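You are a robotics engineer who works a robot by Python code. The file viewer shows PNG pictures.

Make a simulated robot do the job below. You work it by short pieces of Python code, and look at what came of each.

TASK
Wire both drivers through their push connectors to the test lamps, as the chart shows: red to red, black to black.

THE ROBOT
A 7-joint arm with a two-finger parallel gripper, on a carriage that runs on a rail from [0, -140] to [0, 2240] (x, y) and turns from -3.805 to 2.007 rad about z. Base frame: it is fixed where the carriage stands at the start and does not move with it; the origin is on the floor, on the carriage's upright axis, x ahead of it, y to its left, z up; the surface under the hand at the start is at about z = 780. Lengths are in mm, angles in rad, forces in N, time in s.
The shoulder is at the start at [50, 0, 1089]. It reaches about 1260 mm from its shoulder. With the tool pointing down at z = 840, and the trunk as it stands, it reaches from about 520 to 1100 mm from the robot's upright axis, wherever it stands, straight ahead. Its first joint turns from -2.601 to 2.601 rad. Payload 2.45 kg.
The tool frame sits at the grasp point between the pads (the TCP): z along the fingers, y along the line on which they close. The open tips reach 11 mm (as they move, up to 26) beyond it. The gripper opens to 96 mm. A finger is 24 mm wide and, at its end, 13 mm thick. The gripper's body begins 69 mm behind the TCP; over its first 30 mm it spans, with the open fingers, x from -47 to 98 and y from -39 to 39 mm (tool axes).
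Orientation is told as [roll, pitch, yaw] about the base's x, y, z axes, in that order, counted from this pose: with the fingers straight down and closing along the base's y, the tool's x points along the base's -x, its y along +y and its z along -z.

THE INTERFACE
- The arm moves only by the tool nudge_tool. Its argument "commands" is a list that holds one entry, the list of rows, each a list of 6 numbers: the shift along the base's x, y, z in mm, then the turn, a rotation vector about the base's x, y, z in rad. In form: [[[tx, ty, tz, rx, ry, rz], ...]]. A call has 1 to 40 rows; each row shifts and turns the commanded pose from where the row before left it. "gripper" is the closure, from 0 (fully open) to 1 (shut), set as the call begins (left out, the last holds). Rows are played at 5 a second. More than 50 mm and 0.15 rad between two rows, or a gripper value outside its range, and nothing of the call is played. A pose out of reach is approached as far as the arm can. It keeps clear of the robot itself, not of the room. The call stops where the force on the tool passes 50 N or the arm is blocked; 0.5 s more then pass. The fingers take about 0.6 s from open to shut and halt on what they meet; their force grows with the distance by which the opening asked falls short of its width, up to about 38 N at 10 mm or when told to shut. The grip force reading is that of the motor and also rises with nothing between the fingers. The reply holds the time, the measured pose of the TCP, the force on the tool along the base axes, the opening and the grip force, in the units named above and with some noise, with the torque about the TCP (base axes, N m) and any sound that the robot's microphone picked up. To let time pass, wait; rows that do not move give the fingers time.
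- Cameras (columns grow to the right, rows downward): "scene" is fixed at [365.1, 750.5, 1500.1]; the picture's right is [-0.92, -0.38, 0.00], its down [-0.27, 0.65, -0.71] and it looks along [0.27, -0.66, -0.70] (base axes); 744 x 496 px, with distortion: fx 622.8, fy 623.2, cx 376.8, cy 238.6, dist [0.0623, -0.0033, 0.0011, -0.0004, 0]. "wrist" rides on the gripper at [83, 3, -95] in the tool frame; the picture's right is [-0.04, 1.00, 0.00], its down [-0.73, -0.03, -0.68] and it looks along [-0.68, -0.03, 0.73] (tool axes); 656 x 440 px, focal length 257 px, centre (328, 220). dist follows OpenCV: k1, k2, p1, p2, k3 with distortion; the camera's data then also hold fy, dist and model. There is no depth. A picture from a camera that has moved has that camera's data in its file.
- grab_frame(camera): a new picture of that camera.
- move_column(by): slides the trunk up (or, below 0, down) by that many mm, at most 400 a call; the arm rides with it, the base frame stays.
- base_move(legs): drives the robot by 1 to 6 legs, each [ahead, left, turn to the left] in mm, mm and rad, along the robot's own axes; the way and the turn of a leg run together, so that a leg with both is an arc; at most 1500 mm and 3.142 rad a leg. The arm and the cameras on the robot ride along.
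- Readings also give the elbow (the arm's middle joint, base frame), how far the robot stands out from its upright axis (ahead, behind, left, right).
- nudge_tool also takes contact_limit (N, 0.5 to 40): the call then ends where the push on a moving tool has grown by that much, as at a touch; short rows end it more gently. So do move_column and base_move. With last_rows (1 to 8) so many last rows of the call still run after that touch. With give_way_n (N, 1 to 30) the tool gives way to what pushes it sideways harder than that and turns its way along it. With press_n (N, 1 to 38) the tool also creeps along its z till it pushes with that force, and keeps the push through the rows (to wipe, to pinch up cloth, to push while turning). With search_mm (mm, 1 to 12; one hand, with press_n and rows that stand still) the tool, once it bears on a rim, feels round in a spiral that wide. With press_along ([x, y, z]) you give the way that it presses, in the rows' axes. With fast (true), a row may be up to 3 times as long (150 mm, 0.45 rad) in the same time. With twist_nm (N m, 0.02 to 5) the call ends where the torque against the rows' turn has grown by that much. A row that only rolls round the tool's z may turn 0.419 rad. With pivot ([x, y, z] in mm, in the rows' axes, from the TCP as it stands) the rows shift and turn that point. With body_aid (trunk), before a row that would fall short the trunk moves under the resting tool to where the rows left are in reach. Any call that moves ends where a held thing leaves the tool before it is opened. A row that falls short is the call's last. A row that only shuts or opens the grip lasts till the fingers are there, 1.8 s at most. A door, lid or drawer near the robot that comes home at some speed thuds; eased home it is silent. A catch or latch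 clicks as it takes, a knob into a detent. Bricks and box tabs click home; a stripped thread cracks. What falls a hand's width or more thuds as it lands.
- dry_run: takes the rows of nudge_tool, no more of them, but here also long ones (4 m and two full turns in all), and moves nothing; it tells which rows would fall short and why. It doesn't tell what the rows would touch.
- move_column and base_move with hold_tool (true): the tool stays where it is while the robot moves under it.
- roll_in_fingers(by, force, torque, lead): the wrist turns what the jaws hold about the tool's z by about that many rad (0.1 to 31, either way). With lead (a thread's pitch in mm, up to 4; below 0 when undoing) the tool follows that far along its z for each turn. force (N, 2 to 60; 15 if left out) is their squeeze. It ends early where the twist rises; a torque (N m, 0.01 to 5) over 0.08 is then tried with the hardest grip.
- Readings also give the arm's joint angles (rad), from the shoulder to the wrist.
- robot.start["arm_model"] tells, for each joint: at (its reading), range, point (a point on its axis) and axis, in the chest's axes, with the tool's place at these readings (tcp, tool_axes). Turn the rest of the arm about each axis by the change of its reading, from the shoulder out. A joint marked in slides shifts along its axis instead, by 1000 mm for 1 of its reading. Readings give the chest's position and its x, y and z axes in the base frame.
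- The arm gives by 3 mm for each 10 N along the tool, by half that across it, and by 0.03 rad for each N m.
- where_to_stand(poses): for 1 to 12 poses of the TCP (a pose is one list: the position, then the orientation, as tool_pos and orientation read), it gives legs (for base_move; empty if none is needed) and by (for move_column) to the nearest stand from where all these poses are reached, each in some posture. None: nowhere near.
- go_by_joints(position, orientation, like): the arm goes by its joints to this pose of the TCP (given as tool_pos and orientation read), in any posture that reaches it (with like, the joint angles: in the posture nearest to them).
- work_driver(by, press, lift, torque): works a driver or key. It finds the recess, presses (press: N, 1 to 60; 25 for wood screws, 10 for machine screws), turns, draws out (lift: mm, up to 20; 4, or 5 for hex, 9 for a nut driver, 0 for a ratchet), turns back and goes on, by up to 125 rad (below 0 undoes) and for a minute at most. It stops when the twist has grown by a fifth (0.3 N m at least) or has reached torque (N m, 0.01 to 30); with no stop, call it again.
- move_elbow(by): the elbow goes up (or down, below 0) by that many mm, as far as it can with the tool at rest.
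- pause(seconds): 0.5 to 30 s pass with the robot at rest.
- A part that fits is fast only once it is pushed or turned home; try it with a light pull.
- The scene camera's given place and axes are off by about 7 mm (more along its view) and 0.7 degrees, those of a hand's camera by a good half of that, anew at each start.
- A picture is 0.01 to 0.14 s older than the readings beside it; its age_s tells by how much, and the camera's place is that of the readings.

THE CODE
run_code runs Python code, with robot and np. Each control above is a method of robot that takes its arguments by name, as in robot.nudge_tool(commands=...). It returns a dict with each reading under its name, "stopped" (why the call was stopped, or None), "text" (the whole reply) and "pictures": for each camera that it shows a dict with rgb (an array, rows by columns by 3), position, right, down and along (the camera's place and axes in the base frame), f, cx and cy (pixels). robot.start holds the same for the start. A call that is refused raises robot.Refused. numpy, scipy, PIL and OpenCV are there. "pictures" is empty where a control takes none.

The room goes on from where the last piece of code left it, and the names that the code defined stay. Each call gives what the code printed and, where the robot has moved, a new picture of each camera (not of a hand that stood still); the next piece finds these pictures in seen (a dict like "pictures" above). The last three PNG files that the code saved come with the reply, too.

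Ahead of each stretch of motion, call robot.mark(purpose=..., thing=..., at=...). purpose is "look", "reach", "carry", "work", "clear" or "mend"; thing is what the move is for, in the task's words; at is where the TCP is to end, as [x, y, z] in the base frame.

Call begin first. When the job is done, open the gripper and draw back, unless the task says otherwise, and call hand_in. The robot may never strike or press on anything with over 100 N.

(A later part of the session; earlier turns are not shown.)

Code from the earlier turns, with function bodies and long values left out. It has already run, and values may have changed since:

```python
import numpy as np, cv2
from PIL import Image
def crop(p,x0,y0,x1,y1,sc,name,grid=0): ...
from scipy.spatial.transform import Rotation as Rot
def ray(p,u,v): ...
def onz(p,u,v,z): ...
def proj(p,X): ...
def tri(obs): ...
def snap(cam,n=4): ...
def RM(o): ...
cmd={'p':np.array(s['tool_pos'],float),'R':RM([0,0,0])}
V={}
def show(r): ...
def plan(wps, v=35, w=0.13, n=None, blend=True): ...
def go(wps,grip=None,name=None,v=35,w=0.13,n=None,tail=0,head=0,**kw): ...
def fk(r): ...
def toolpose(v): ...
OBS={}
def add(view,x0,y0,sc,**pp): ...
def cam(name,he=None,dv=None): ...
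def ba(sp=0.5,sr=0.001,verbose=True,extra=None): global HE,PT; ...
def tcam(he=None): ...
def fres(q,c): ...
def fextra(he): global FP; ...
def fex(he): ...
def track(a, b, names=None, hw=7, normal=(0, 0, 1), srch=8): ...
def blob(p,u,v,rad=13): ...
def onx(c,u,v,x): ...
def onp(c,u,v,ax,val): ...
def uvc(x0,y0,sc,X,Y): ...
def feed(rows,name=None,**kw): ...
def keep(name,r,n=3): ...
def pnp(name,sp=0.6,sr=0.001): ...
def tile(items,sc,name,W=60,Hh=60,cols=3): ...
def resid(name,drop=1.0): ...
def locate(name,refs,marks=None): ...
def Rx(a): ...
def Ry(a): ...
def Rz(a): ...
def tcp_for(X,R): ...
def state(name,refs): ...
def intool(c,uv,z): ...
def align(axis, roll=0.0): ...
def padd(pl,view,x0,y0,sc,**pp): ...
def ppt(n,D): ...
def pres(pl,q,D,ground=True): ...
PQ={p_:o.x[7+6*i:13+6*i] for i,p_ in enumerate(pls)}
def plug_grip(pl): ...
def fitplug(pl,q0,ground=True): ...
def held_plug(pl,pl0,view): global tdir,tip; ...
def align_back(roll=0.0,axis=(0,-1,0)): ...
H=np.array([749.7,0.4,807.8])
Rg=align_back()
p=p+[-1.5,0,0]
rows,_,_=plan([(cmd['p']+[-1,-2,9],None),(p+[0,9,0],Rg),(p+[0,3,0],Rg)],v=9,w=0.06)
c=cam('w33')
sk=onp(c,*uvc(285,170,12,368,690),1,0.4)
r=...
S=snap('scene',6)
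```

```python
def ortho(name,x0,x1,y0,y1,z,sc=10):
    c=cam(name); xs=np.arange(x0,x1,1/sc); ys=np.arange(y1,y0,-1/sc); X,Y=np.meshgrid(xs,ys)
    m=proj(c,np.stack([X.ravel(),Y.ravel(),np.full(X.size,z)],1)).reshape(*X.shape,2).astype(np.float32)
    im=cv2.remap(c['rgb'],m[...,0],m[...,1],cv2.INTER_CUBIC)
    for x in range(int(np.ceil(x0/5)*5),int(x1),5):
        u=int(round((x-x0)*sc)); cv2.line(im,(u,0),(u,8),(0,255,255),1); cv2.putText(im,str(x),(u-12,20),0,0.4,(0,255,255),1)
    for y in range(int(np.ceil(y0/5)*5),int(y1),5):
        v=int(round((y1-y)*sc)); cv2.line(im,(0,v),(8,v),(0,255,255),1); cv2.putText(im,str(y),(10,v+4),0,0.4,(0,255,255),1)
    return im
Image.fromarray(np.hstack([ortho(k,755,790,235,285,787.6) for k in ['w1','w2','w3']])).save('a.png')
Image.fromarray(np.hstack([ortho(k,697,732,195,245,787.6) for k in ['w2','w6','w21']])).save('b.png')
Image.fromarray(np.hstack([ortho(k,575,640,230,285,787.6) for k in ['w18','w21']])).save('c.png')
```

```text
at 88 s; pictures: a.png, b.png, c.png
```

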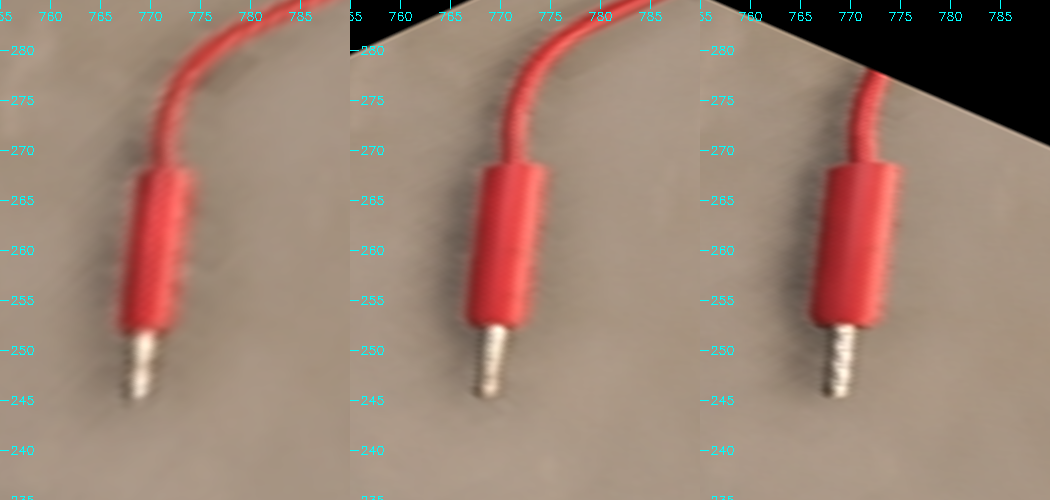

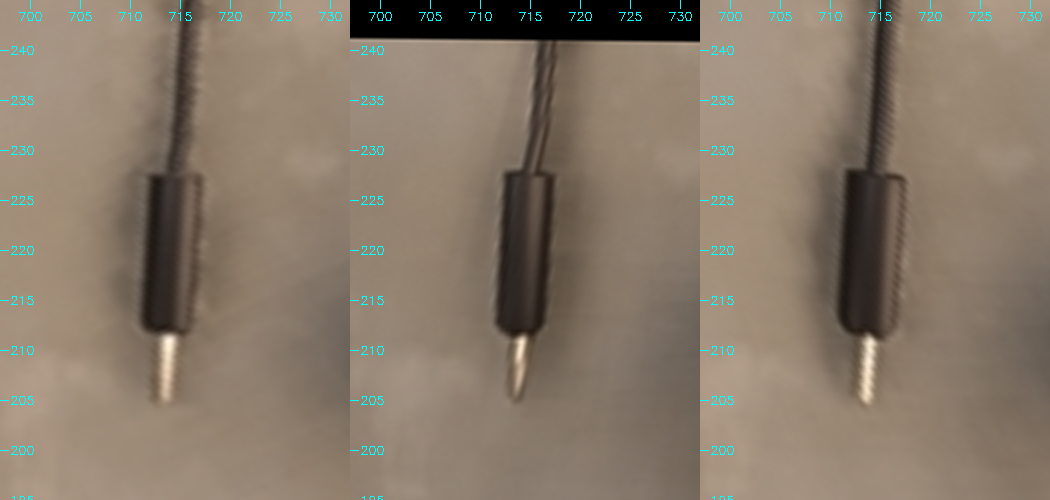

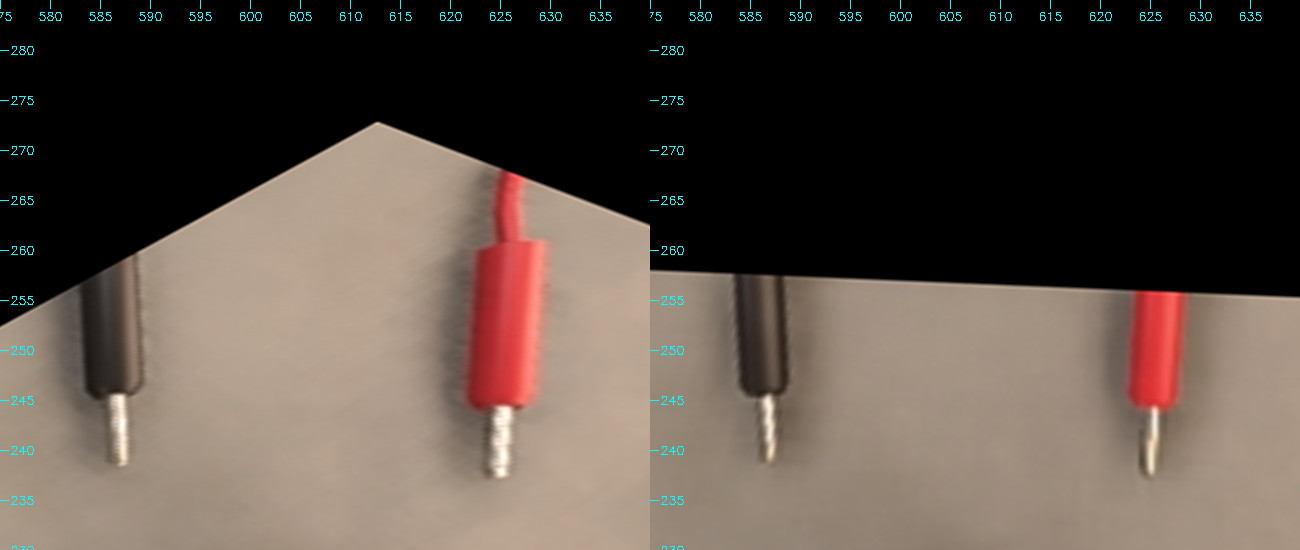

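```python
WI={'Rr':((768.8,245.2),(771.4,268.5)),'Rk':((713.5,204.7),(714.7,227.8)),'Fr':((624.9,237.3),(626.3,260.6)),'Fk':((586.9,238.5),(585.8,261.7))}
def wire_grip(k):
    a,b=map(np.array,WI[k]); d=(b-a)/np.linalg.norm(b-a); return np.r_[a+21.8*d,812.3],Rz(np.arctan2(d[1],d[0])-np.pi)
for n in ['Fh','Rh']: PT.pop(n,None)
g,Rf=wire_grip('Rr'); print(g)
robot.mark(purpose='clear',thing='rear plug',at=[750,27,851])
r=feed([[0,-2.2,0],[0,0,0],[0,0,0],[0,2,6],[0,5,13]],gripper=0.74)
robot.mark(purpose='reach',thing='rear driver, red wire',at=g.tolist())
r=go([([750,50,859],Rx(-0.03)@Rz(-1.6)),(g+[-3,-18,42],Rf),(g+[-2,0,24],Rf),(g+[-2,0,6],Rf)],grip=0.82,v=30,w=0.08,tail=1,name='w36')
c=locate('w36',['w9','w21'])
print(c['t']-g)
crop(V['w36'],60,110,400,290,4,'a.png',10)
Image.fromarray(ortho('w36',755,790,235,285,787.6)).save('b.png')
```

```text
[771.22 266.87 812.3 ]
t 89.3 pos [751.0, 28.7, 850.7] ori [-0.002, -0.06, -1.593] F [-1.1, 0.2, 0.0] T [0.0, 0.0, -0.01] w 24.9 g 0.0 stop None | cmd [749.06  26.7  850.66]
   > joints allow a turn about the tool's z of: [1.222, -4.538]
t 91.8 pos [772.3, 266.7, 819.7] ori [-0.006, 0.006, -1.681] F [0.7, -0.3, -0.7] T [0.04, -0.04, -0.01] w 16.5 g 0.0 stop None | cmd [769.22 266.87 818.3 ]
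   > joints allow a turn about the tool's z of: [0.873, -4.887]
w36 n 13 rms px 0.2 dv [-0.05  0.36 -0.51] t [772.15 266.67 819.24]
w36 n 13 rms px 0.2 dv [-0.05  0.36 -0.51] t [772.15 266.67 819.24]
[ 0.93 -0.2   6.94]
at 92 s; pictures: scene, wrist, a.png, b.png
```

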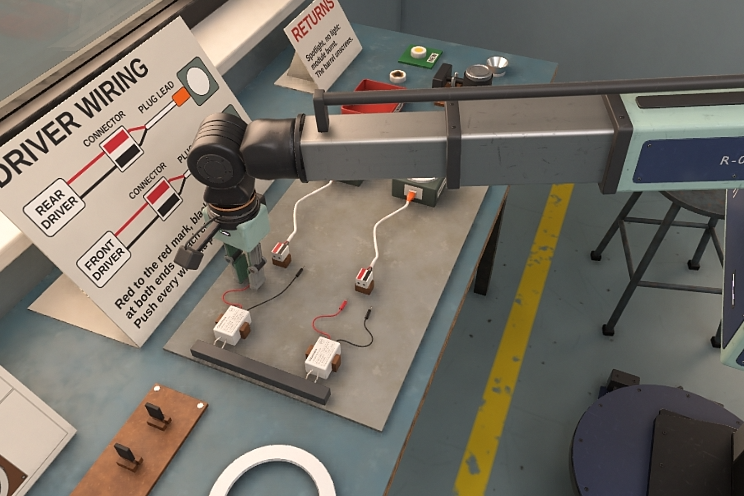

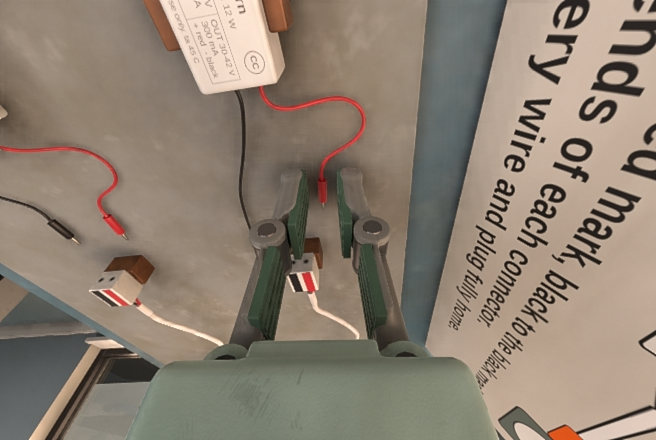

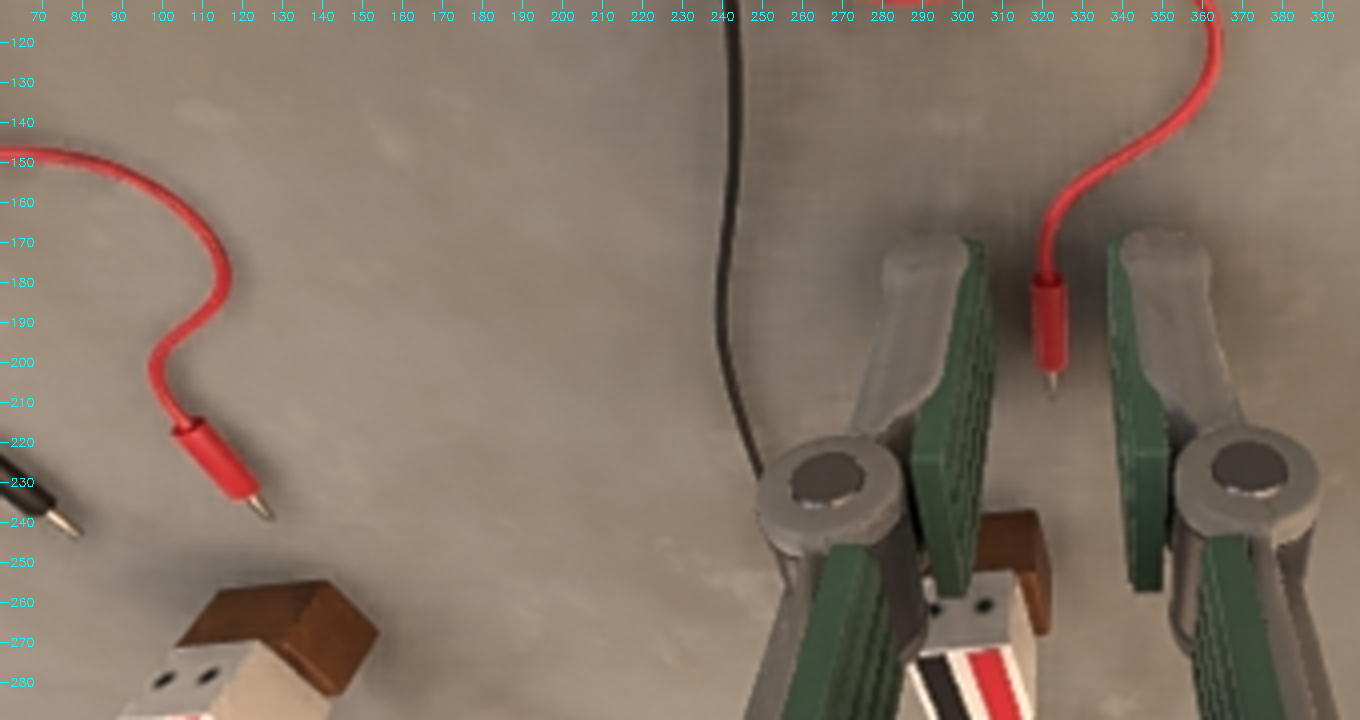

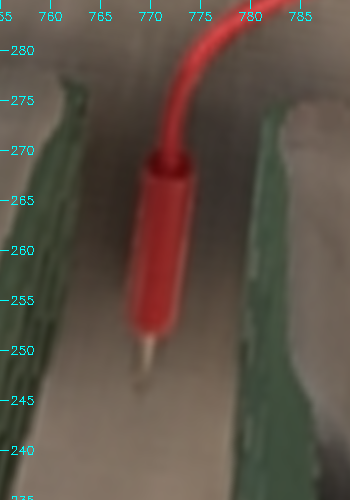

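```python
add('w36',60,110,4,Fhk=(163,680),Fhr=(208,676),Rhr=(984,606),Frt=(273,520),Fbt=(81,537))
add('w21',265,80,8,Fhk=(343,201),Fhr=(494,195))
import io,contextlib
def qba():
    with contextlib.redirect_stdout(io.StringIO()) as f: ba(sp=0.5,extra=fex,verbose=False)
    print(f.getvalue().split('\n')[0])
    for n in ['Fh','Rh']: PT.pop(n,None)
qba()
for n in ['Rhr','Rhk','Fhr','Fhk','Rrt','Rbt','grt','Rr1','Fr1']: print(n,PT[n])
def grip_down(dx,dy,dz,name,refs):
    h=dz-1.8
    r=feed([[dx*.6,dy*.6,-h*.55],[dx*.4,dy*.4,-h*.45]]+[[0,0,-0.8]]*7,contact_limit=2.0)
    assert r['stopped']
    r=feed([[0,0,-0.5]]+[[0,0,0]]*3,gripper=1.0,name=name)
    c=locate(name,refs); crop(V[name],295,160,350,230,14,'a.png',10); return r,c
r,c=grip_down(-0.6,0.1,6.9,'w37',['w36'])
```

```text
cost 546.3729653628626 dof 908 HE [ 3.55  2.59 -0.06] [-2.13 -0.4  -5.24] sd [0.26 0.16 0.59] [0.85 0.92 0.95]
Rhr [754.22 221.37 808.74]
Rhk [745.63 221.35 808.53]
Fhr [614.31 221.42 809.02]
Fhk [605.77 221.49 809.09]
Rrt [769.1  245.48 787.26]
Rbt [713.61 204.69 787.26]
grt [534.51 172.4  787.67]
Rr1 [751.48 220.39 816.96]
Fr1 [611.54 220.51 817.2 ]
t 93.7 pos [771.2, 266.8, 812.1] ori [-0.004, 0.006, -1.681] F [-0.4, -0.8, 0.1] T [-0.02, 0.0, -0.01] w 16.5 g 0.1 stop stopped in row 7: the force on the tool changed by as much as was asked; the commanded pose now lies on the row's line, as far along as the tool got | cmd [768.62 266.97 812.1 ]
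   > joints allow a turn about the tool's z of: [0.873, -4.887]
   > stopped in row 7: the force on the tool changed by as much as was asked; the commanded pose now lies on the row's line, as far along as the tool got
t 94.8 pos [771.1, 266.9, 812.1] ori [-0.004, 0.006, -1.681] F [-0.3, 1.3, 0.5] T [-0.02, -0.01, 0.01] w 5.4 g 36.5 stop None | cmd [768.62 266.97 811.6 ]
   > mean force: [0.07, -0.09, 0.17]
   > joints allow a turn about the tool's z of: [0.873, -4.887]
w37 n 13 rms px 0.22 dv [ 0.15 -0.36  0.81] t [770.62 266.07 812.52]
w37 n 13 rms px 0.22 dv [ 0.15 -0.36  0.81] t [770.62 266.07 812.52]
at 95 s; pictures: scene, wrist, a.png
```

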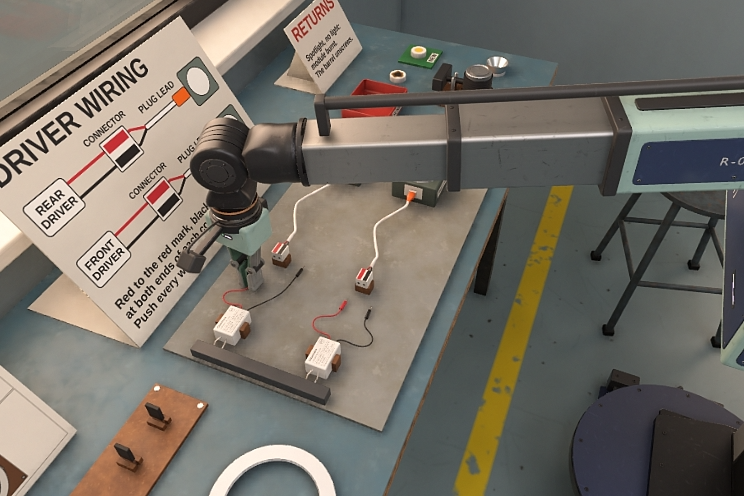

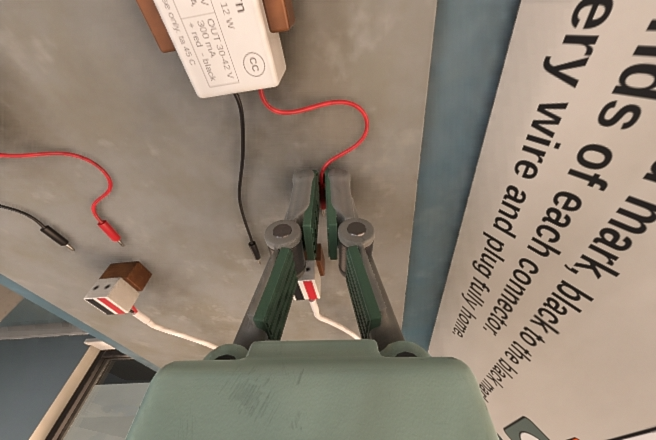

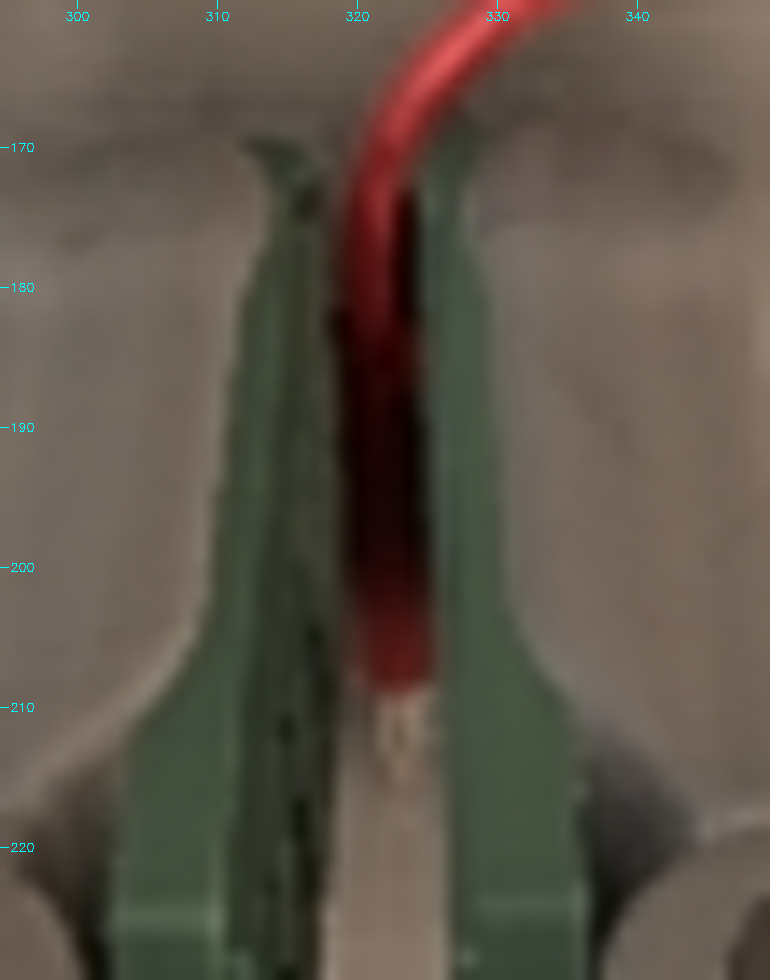

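```python
print(intool(c,uvc(295,160,14,403,787),787.3), c['Rt'].T@(np.array([769.0,245.3,787.3])-c['t']), intool(c,uvc(295,160,14,398,697),789.8))
tip=intool(c,uvc(295,160,14,403,787),787.3); tip[0]=-20.9
tdir=c['Rt'].T@np.array([0,0,1.]); tdir=np.array([-1,tip[1]/15,-tdir[0]]); tdir/=np.linalg.norm(tdir); print(tip,tdir.round(3).tolist(),(c['Rt']@tdir).round(3).tolist())
H=PT['Rhr'].copy(); H[2]=808.7
Rg=align_back(); p=tcp_for(H+[0,3.5,0],Rg); print(p)
robot.mark(purpose='carry',thing='rear driver, red wire',at=p.tolist())
p=p+[-1.6,0,0]
rows,_,_=plan([(cmd['p']+[-1,-1,9],None),(p+[1,9,0],Rg),(p+[0,3,0],Rg)],v=9,w=0.06)
r=feed(rows+[[0,-2,0],[0,-1,0],[0,0,0]],name='w38')
e=state('w38',['w36'])
crop(V['w38'],295,175,350,255,12,'a.png',10)
S=snap('scene',6); crop(S,245,225,305,285,14,'b.png',10)
```

```text
[-21.07  -0.19  25.09] [-20.98   0.79  25.09] [-13.67  -0.04  22.63]
[-20.9   -0.19  25.09] [-1.0, -0.013, -0.006] [-0.122, -0.993, 0.0]
[754.14 245.62 833.92]
t 96.8 pos [754.1, 246.3, 834.0] ori [-0.002, 0.015, -1.554] F [1.3, 0.3, 0.0] T [-0.02, -0.01, 0.01] w 5.4 g 36.7 stop None | cmd [752.54 245.62 833.92]
   > joints allow a turn about the tool's z of: [1.047, -4.887]
w38 n 10 rms px 0.24 dv [ 0.03 -0.06 -0.31] t [754.63 245.58 833.52]
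w38 n 10 rms px 0.24 dv [ 0.03 -0.06 -0.31] t [754.63 245.58 833.52]
tip [754.71 225.05 808.13] tip-hole [ 0.5   3.67 -0.57] dir [0.004, -1.0, -0.008] ty [1.0, 0.017, -0.003]
at 97 s; pictures: scene, wrist, a.png, b.png
```

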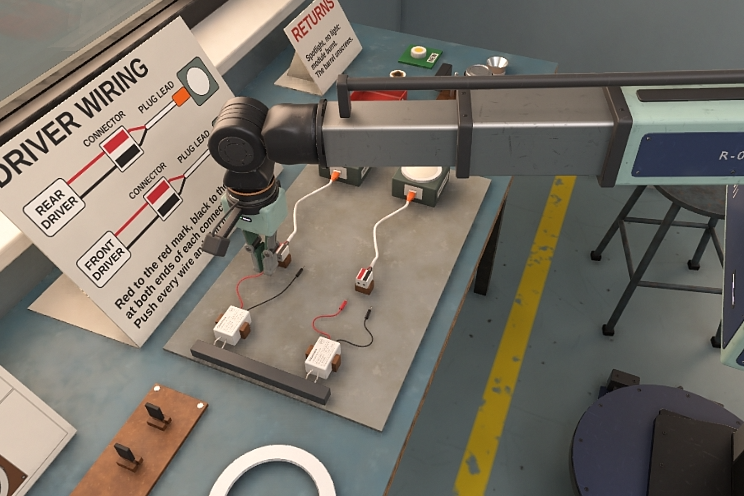

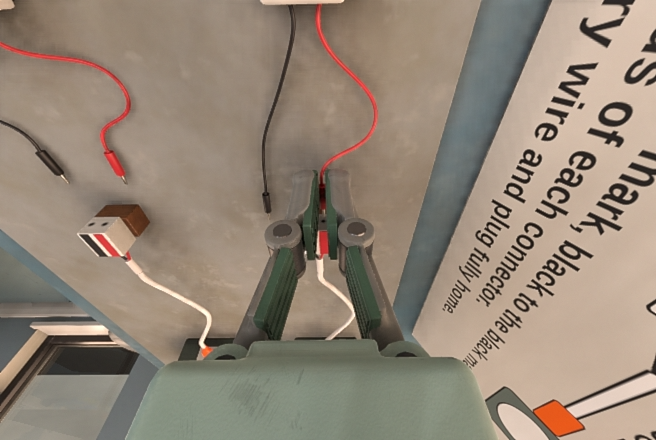

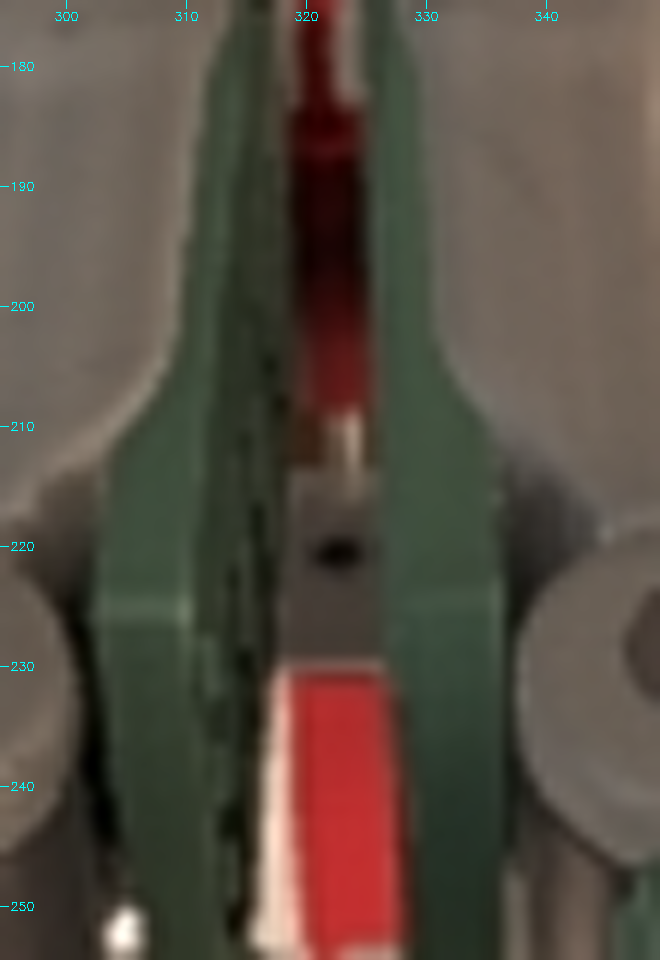

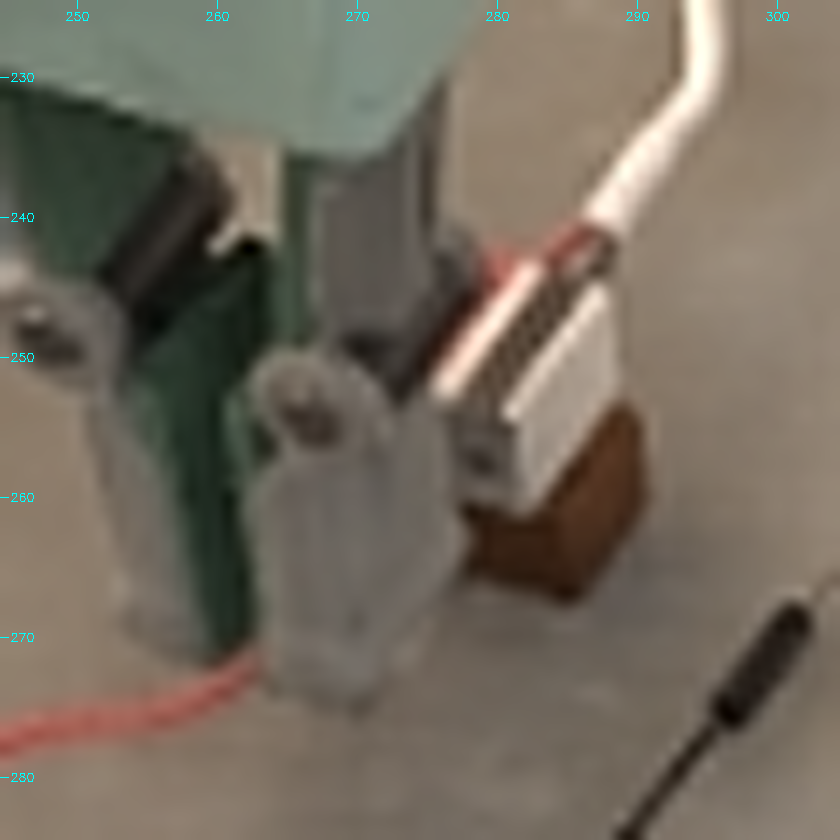

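```python
c=cam('w38'); print('hole seen at',onp(c,*uvc(295,175,12,338,552),1,H[1]))
def push_home(e,name,ref,extra=4.3,lim=14):
    tot=e[1]+7.6+extra; n=int(round(tot/1.15))
    r=feed([[-0.6*e[0],-tot/n,-0.7*e[2]]]+[[0,-tot/n,0]]*(n-1)+[[0,0,0]]*2,name=name,contact_limit=lim)
    e=state(name,[ref]); crop(V[name],295,175,350,255,12,'a.png',10)
    if 'snap' in r['text']:
        back=(cam(name)['t'][1]-cmd['p'][1])+2.8
        r=feed([[0,back*0.38,0],[0,back*0.38,0],[0,back*0.24,0]]+[[0,0,0]]*3,name=name+'p')
        e=state(name+'p',[name])
    return r,e
robot.mark(purpose='work',thing='rear red wire into rear connector',at=tcp_for(H+[0,-7.5,0],Rg).tolist())
r,e=push_home(e,'w39','w38')
```

```text
hole seen at [754.23 221.37 808.73]
t 100.2 pos [754.1, 232.4, 832.2] ori [0.0, 0.022, -1.555] F [1.6, 8.8, -0.3] T [0.22, -0.04, 0.04] w 4.7 g 35.9 stop None | cmd [752.24 230.04 834.32]
   > mean force: [0.95, 8.51, -0.02]
   > joints allow a turn about the tool's z of: [1.047, -4.887]
   > heard: snap
w39 n 9 rms px 0.27 dv [-0.23  0.24  0.38] t [753.64 232.8  833.66]
w39 n 9 rms px 0.27 dv [-0.23  0.24  0.38] t [753.64 232.8  833.66]
tip [753.77 212.48 808.1 ] tip-hole [-0.45 -8.9  -0.6 ] dir [0.003, -1.0, -0.017] ty [1.0, 0.016, -0.0]
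t 101.5 pos [754.1, 234.8, 834.2] ori [0.001, 0.01, -1.556] F [0.5, -2.4, -1.2] T [-0.06, -0.02, 0.02] w 4.7 g 36.5 stop None | cmd [752.24 235.6  834.32]
   > mean force: [0.73, -2.93, -0.6]
   > joints allow a turn about the tool's z of: [1.047, -4.887]
w39p n 9 rms px 0.24 dv [-0.27 -0.35  0.45] t [754.43 234.12 834.23]
w39p n 9 rms px 0.24 dv [-0.27 -0.35  0.45] t [754.43 234.12 834.23]
tip [754.58 213.49 808.92] tip-hole [ 0.36 -7.89  0.22] dir [0.003, -1.0, -0.004] ty [1.0, 0.016, 0.001]
at 102 s; pictures: scene, wrist, a.png
```

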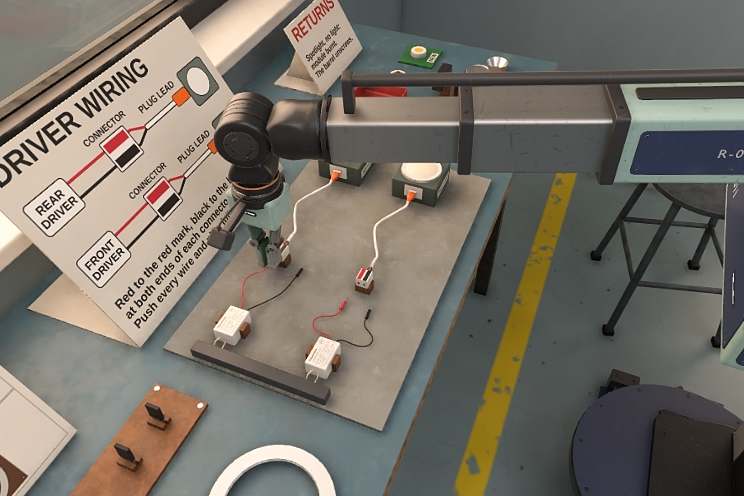

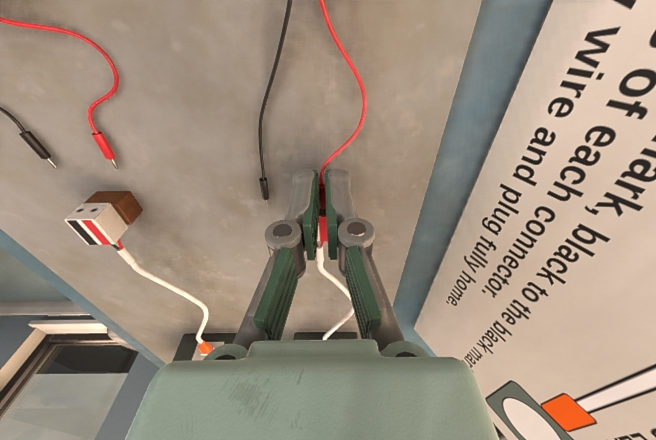

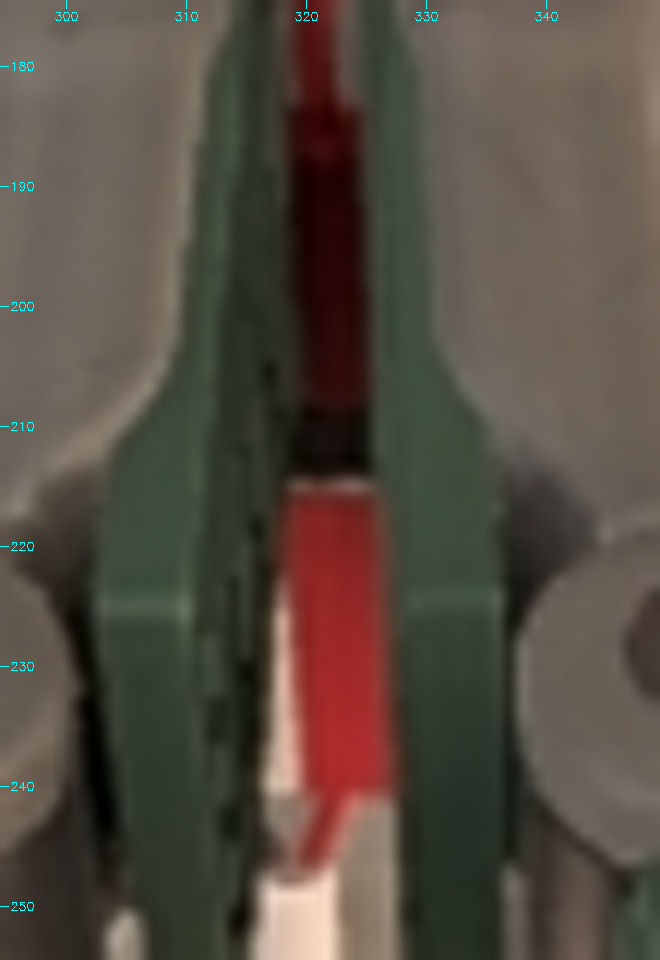

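```python
r=feed([[0,1.2,0]]+[[0,0,0]]*2,name='w40'); e=state('w40',['w39p'])
if r['force'][1]<-3.5 and e[1]<-7:
    g,Rf=wire_grip('Rk'); print(g)
    robot.mark(purpose='clear',thing='rear driver, red wire',at=[753,237,848])
    r=feed([[0,-1.8,0],[0,0,0],[0,0,0],[0,1,5],[0,1,10]],gripper=0.84)
    robot.mark(purpose='reach',thing='rear driver, black wire',at=g.tolist())
    r=go([([735,236,851],Rf),(g+[-3,3,30],Rf),(g+[-2.7,0,18],Rf),(g+[-2.7,0,6],Rf)],v=14,w=0.08,tail=1,name='w41')
    c=locate('w41',['w36','w38'])
    print(c['t']-g)
    crop(V['w41'],270,120,430,280,6,'a.png',10)
    Image.fromarray(ortho('w41',697,732,195,245,787.4)).save('b.png')
    S=snap('scene',6); crop(S,225,215,325,315,9,'c.png',10)
```

```text
t 102.2 pos [754.1, 234.9, 834.2] ori [0.001, 0.01, -1.556] F [1.6, -3.7, -2.2] T [-0.03, -0.02, -0.01] w 4.7 g 36.2 stop None | cmd [752.24 236.8  834.32]
   > mean force: [1.29, -4.03, -2.48]
   > joints allow a turn about the tool's z of: [1.047, -4.887]
w40 n 9 rms px 0.22 dv [-0.24 -0.37  0.5 ] t [754.46 234.2  834.28]
w40 n 9 rms px 0.22 dv [-0.24 -0.37  0.5 ] t [754.46 234.2  834.28]
tip [754.61 213.57 808.97] tip-hole [ 0.39 -7.8   0.27] dir [0.003, -1.0, -0.004] ty [1.0, 0.016, 0.001]
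[714.63 226.47 812.3 ]
t 103.7 pos [754.1, 237.8, 850.2] ori [0.001, 0.01, -1.556] F [0.0, -0.3, -0.1] T [0.0, 0.01, 0.0] w 14.9 g 0.0 stop None | cmd [752.24 237.   849.32]
   > joints allow a turn about the tool's z of: [1.047, -4.887]
t 105.4 pos [714.9, 226.4, 818.1] ori [0.0, 0.009, -1.623] F [-0.1, 0.2, 0.3] T [0.01, 0.02, 0.01] w 14.9 g 0.0 stop None | cmd [711.93 226.47 818.3 ]
   > joints allow a turn about the tool's z of: [1.047, -4.887]
w41 n 11 rms px 0.24 dv [-0.41 -0.39  0.06] t [713.87 226.52 818.28]
w41 n 11 rms px 0.24 dv [-0.41 -0.39  0.06] t [713.87 226.52 818.28]
[-0.76  0.05  5.98]
at 105 s; pictures: scene, wrist, a.png, b.png, c.png
```

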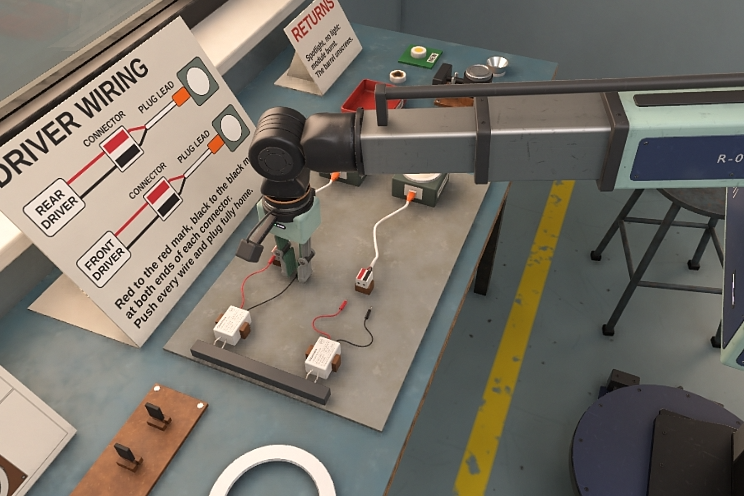

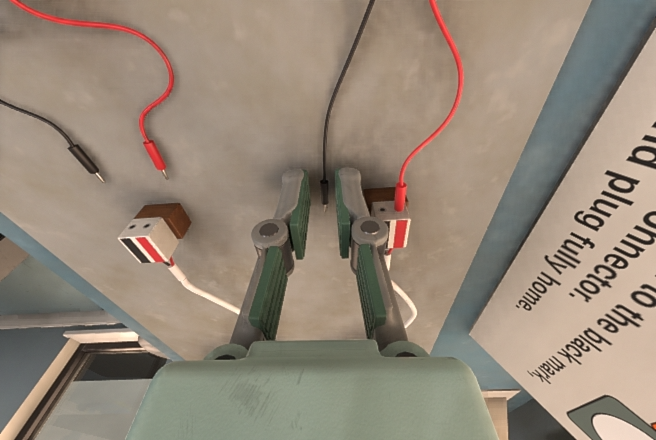

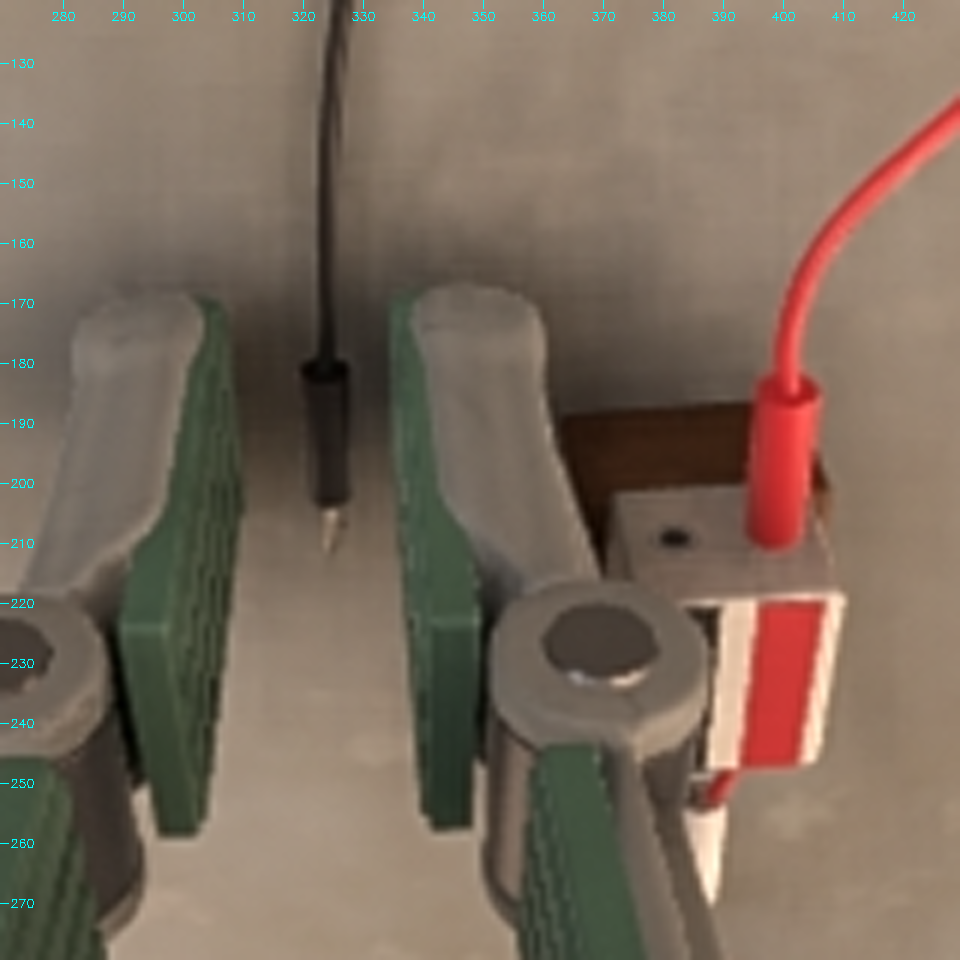

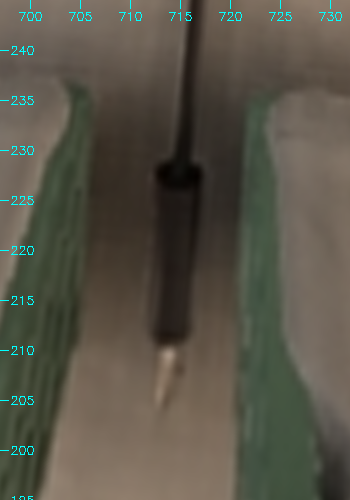

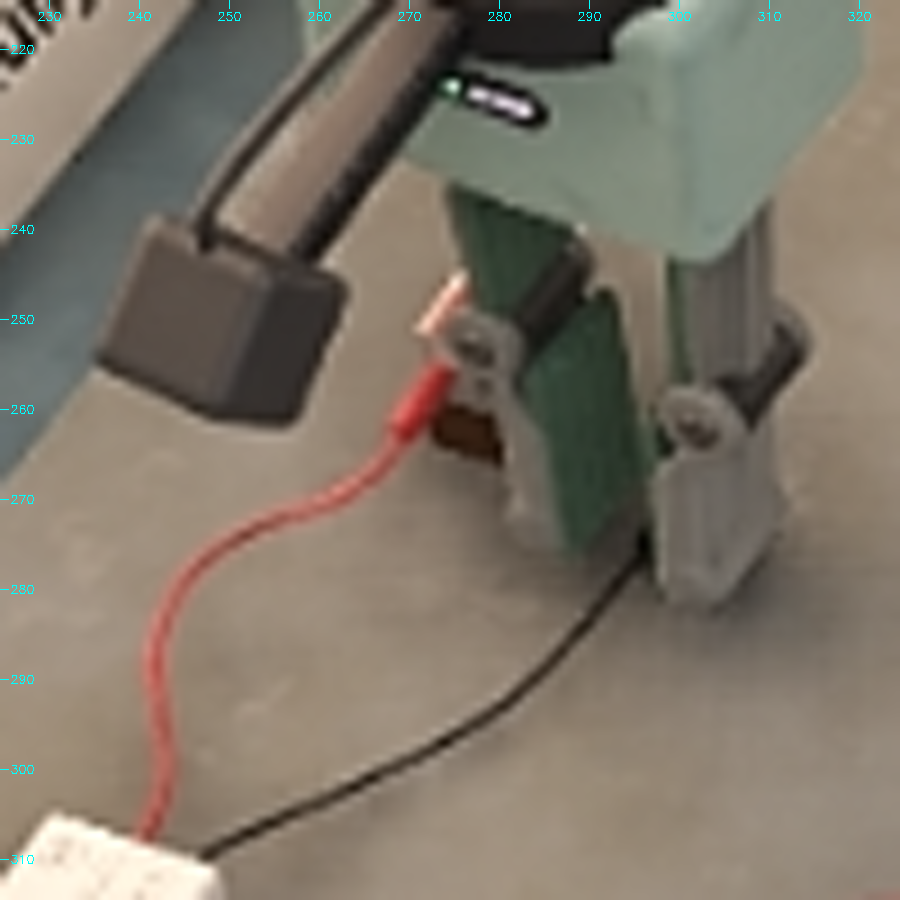

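```python
add('w41',270,120,6,Rhk=(675,538))
r,c=grip_down(0.4,0,6.0,'w42',['w41'])
rows,_,_=plan([([727,250,826],Ry(-0.82)@Rz(-np.pi/2))],v=10,w=0.1)
print(robot.dry_run(commands=[rows+[[0,-20,0,0,0,0],[-140,20,0,0,0,0],[0,-20,0,0,0,0],[-20,5,20,0,0,0]]])['text'])
```

```text
t 107.4 pos [714.0, 226.6, 811.6] ori [0.0, 0.009, -1.623] F [-0.2, 0.0, -0.1] T [-0.01, -0.04, -0.01] w 14.9 g 0.0 stop stopped in row 7: the force on the tool changed by as much as was asked; the commanded pose now lies on the row's line, as far along as the tool got | cmd [712.33 226.47 811.6 ]
   > joints allow a turn about the tool's z of: [1.047, -4.887]
   > stopped in row 7: the force on the tool changed by as much as was asked; the commanded pose now lies on the row's line, as far along as the tool got
t 108.8 pos [714.0, 226.6, 811.6] ori [0.0, 0.009, -1.623] F [0.5, -0.1, -0.5] T [0.0, -0.01, 0.02] w 4.8 g 36.4 stop None | cmd [712.33 226.47 811.1 ]
   > mean force: [-0.13, 0.37, -0.47]
   > joints allow a turn about the tool's z of: [1.047, -4.887]
w42 n 12 rms px 0.29 dv [-0.31  0.29  0.35] t [714.01 226.46 812.35]
w42 n 12 rms px 0.29 dv [-0.31  0.29  0.35] t [714.01 226.46 812.35]
would fall short: row 13, 14 (row 13: joint 3, 4 at its end (1 is at the shoulder); short by 13.0 mm and 0.0 rad; the last pose is in reach with the trunk moved by 100.0 mm; with body_aid the robot looks for a place from which the rows are in reach)
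at 109 s; pictures: scene, wrist, a.png
```

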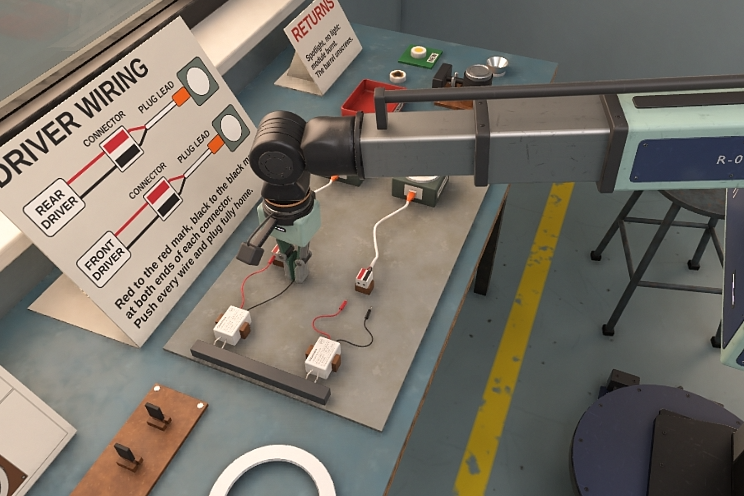

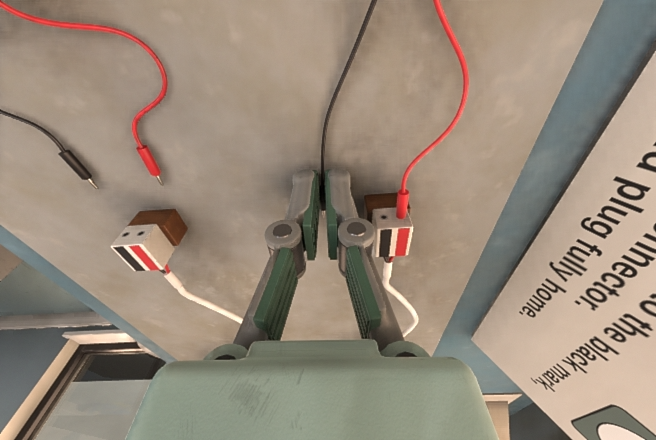

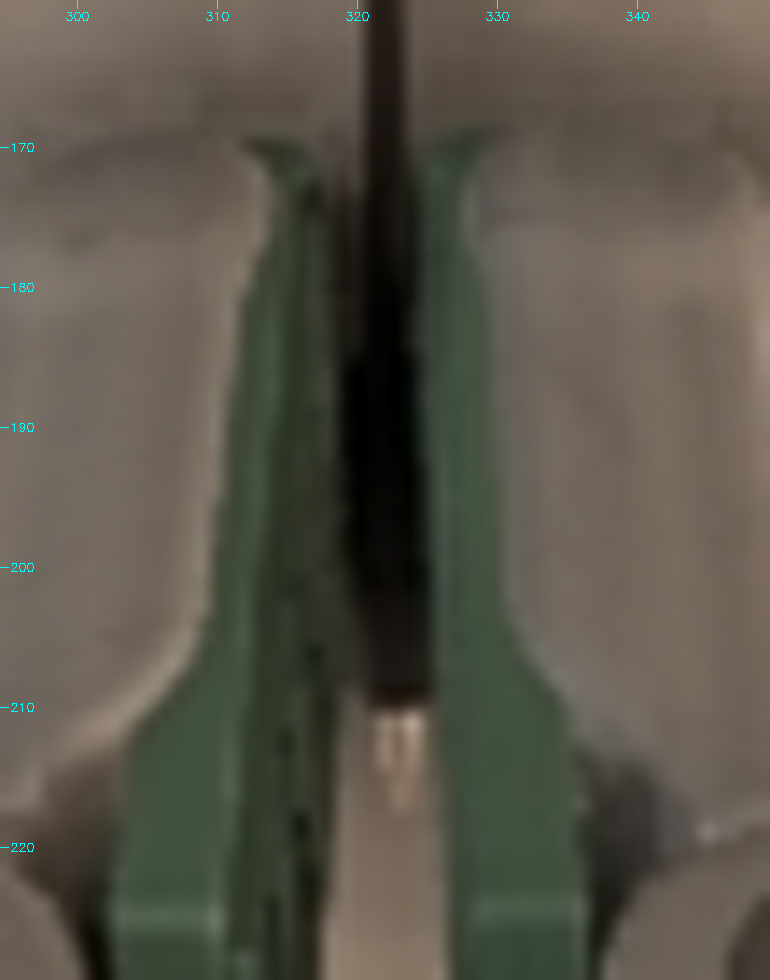

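```python
print(intool(c,uvc(295,160,14,402,806),787.3), c['Rt'].T@(np.array([713.6,204.7,787.3])-c['t']), intool(c,uvc(295,160,14,398,708),789.8))
def set_tip(c,uv,z,x):
    global tip,tdir
    tip=intool(c,uv,z); tip[0]=x
    up=c['Rt'].T@np.array([0,0,1.]); tdir=np.array([-1,tip[1]/15,-up[0]]); tdir/=np.linalg.norm(tdir); print(tip,tdir.round(3).tolist())
set_tip(c,uvc(295,160,14,402,806),787.3,-21.7)
H=PT['Rhk'].copy(); H[2]=808.7
Rg=align_back(-0.82)
def wp(X,roll,off=(-1.6,0,0)):
    R=align_back(roll); return (tcp_for(X,R)+off,R)
robot.mark(purpose='carry',thing='rear driver, black wire',at=tcp_for(H+[0,7,0],Rg).tolist())
rows,_,_=plan([wp([713.5,208,798],0),wp([722,228,810],-0.45),wp(H+[-5,13,1],-0.82),wp(H+[-0.5,10,0.2],-0.82)],v=9,w=0.09)
r=feed(rows+[[0,-2,0],[0,-1,0],[0,0,0]],name='w43')
e=state('w43',['w41','w36'])
crop(V['w43'],295,175,350,255,12,'a.png',10)
S=snap('scene',6); crop(S,240,225,310,295,13,'b.png',10)
```

```text
[-22.    -0.27  24.84] [-21.98   0.77  24.84] [-14.11  -0.06  22.42]
[-21.7   -0.27  24.84] [-1.0, -0.018, -0.009]
t 112.1 pos [726.7, 252.2, 826.8] ori [0.814, -0.003, -1.552] F [-0.7, -0.8, 0.7] T [-0.02, 0.0, -0.01] w 4.8 g 36.7 stop None | cmd [725.14 249.82 825.9 ]
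   > joints allow a turn about the tool's z of: [0.698, -5.236]
w43 n 5 rms px 1.11 dv [-0.61  0.13  0.27] t [726.54 251.44 826.46]
w43 n 3 rms px 0.4 dv [-0.74  0.08  0.13] t [726.41 251.39 826.32]
tip [744.7  229.99 809.12] tip-hole [-0.93  8.65  0.42] dir [0.0, -1.0, -0.004] ty [0.686, 0.015, 0.727]
at 112 s; pictures: scene, wrist, a.png, b.png
```

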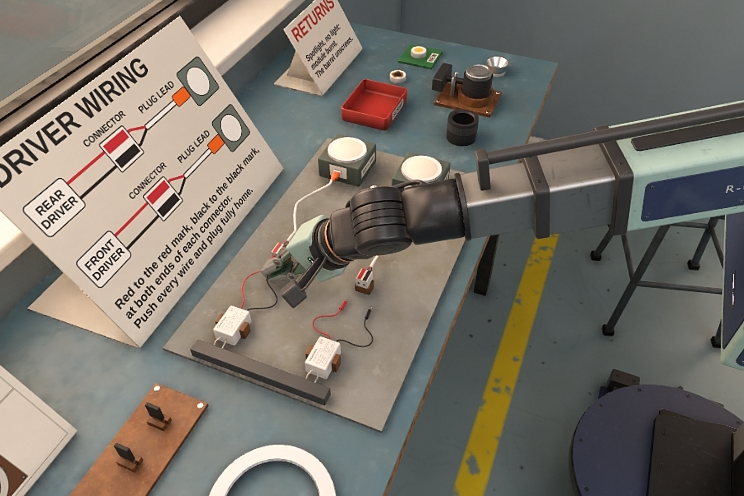

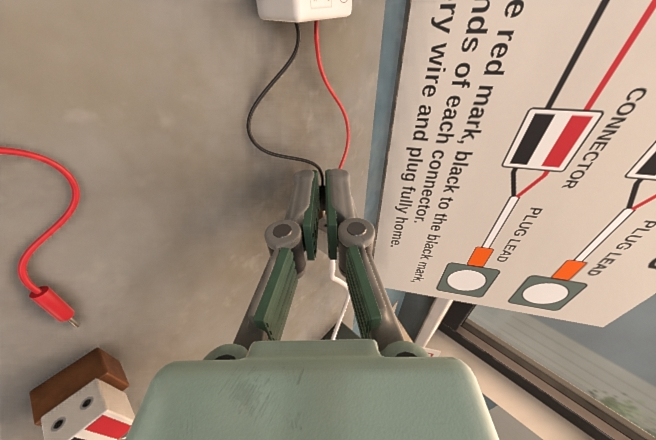

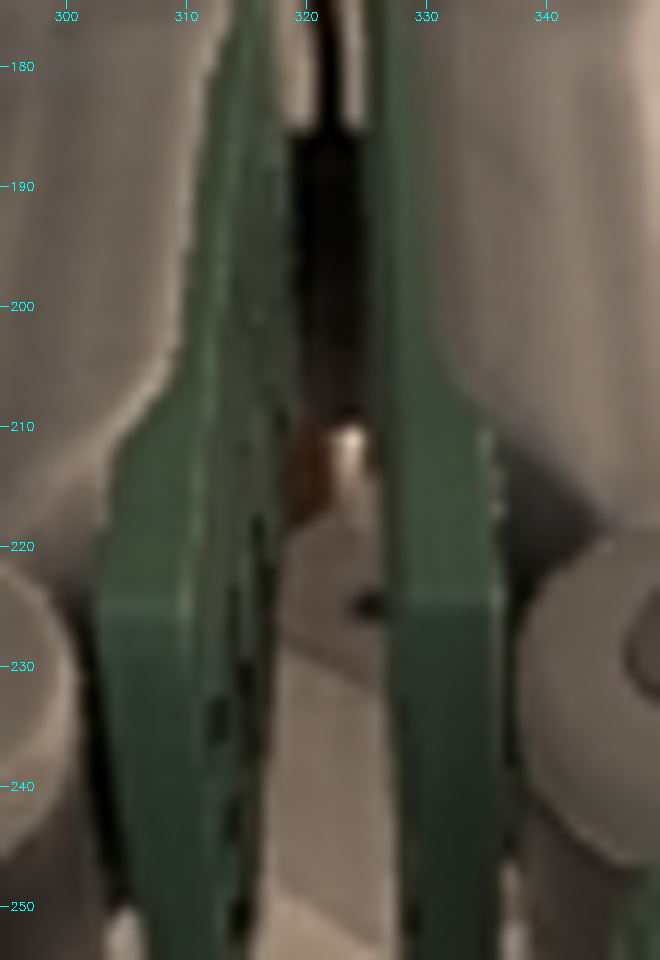

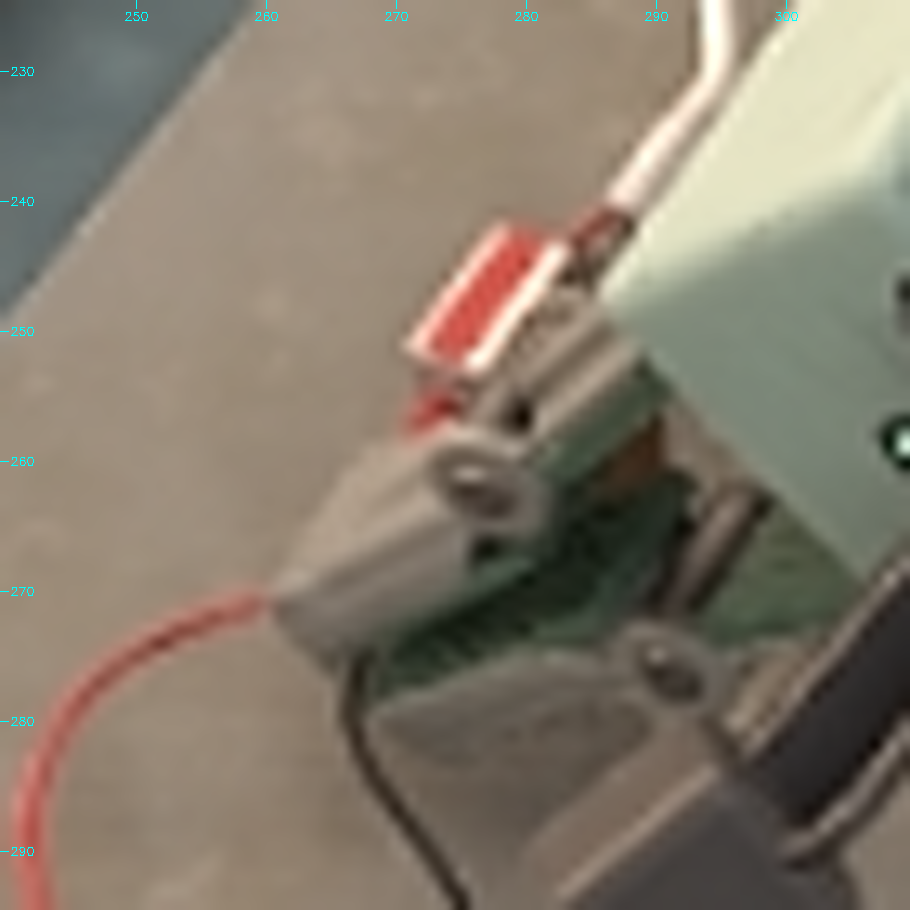

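```python
add('w43',295,175,12,Rhk=(371,607)); c=pnp('w43'); print(resid('w43',9))
X=c['t']+c['Rt']@tip; Hs=onp(c,*OBS[('w43','Rhk')],1,H[1]); print(X,Hs,X-Hs,X-H)
crop(V['w43'],20,300,150,440,7,'b.png',10)
```

```text
w43 n 4 rms px 0.4 dv [-1.05 -0.57 -0.43] t [726.11 250.74 825.77]
{'Fr1': [-0.1, -0.1], 'Fr2': [0.4, -0.4], 'Fhr': [-0.5, 0.7], 'Rhk': [0.6, 0.1]}
[744.4  229.36 808.56] [745.81 221.35 808.87] [-1.41  8.01 -0.31] [-1.23  8.01 -0.14]
at 112 s; pictures: b.png
```

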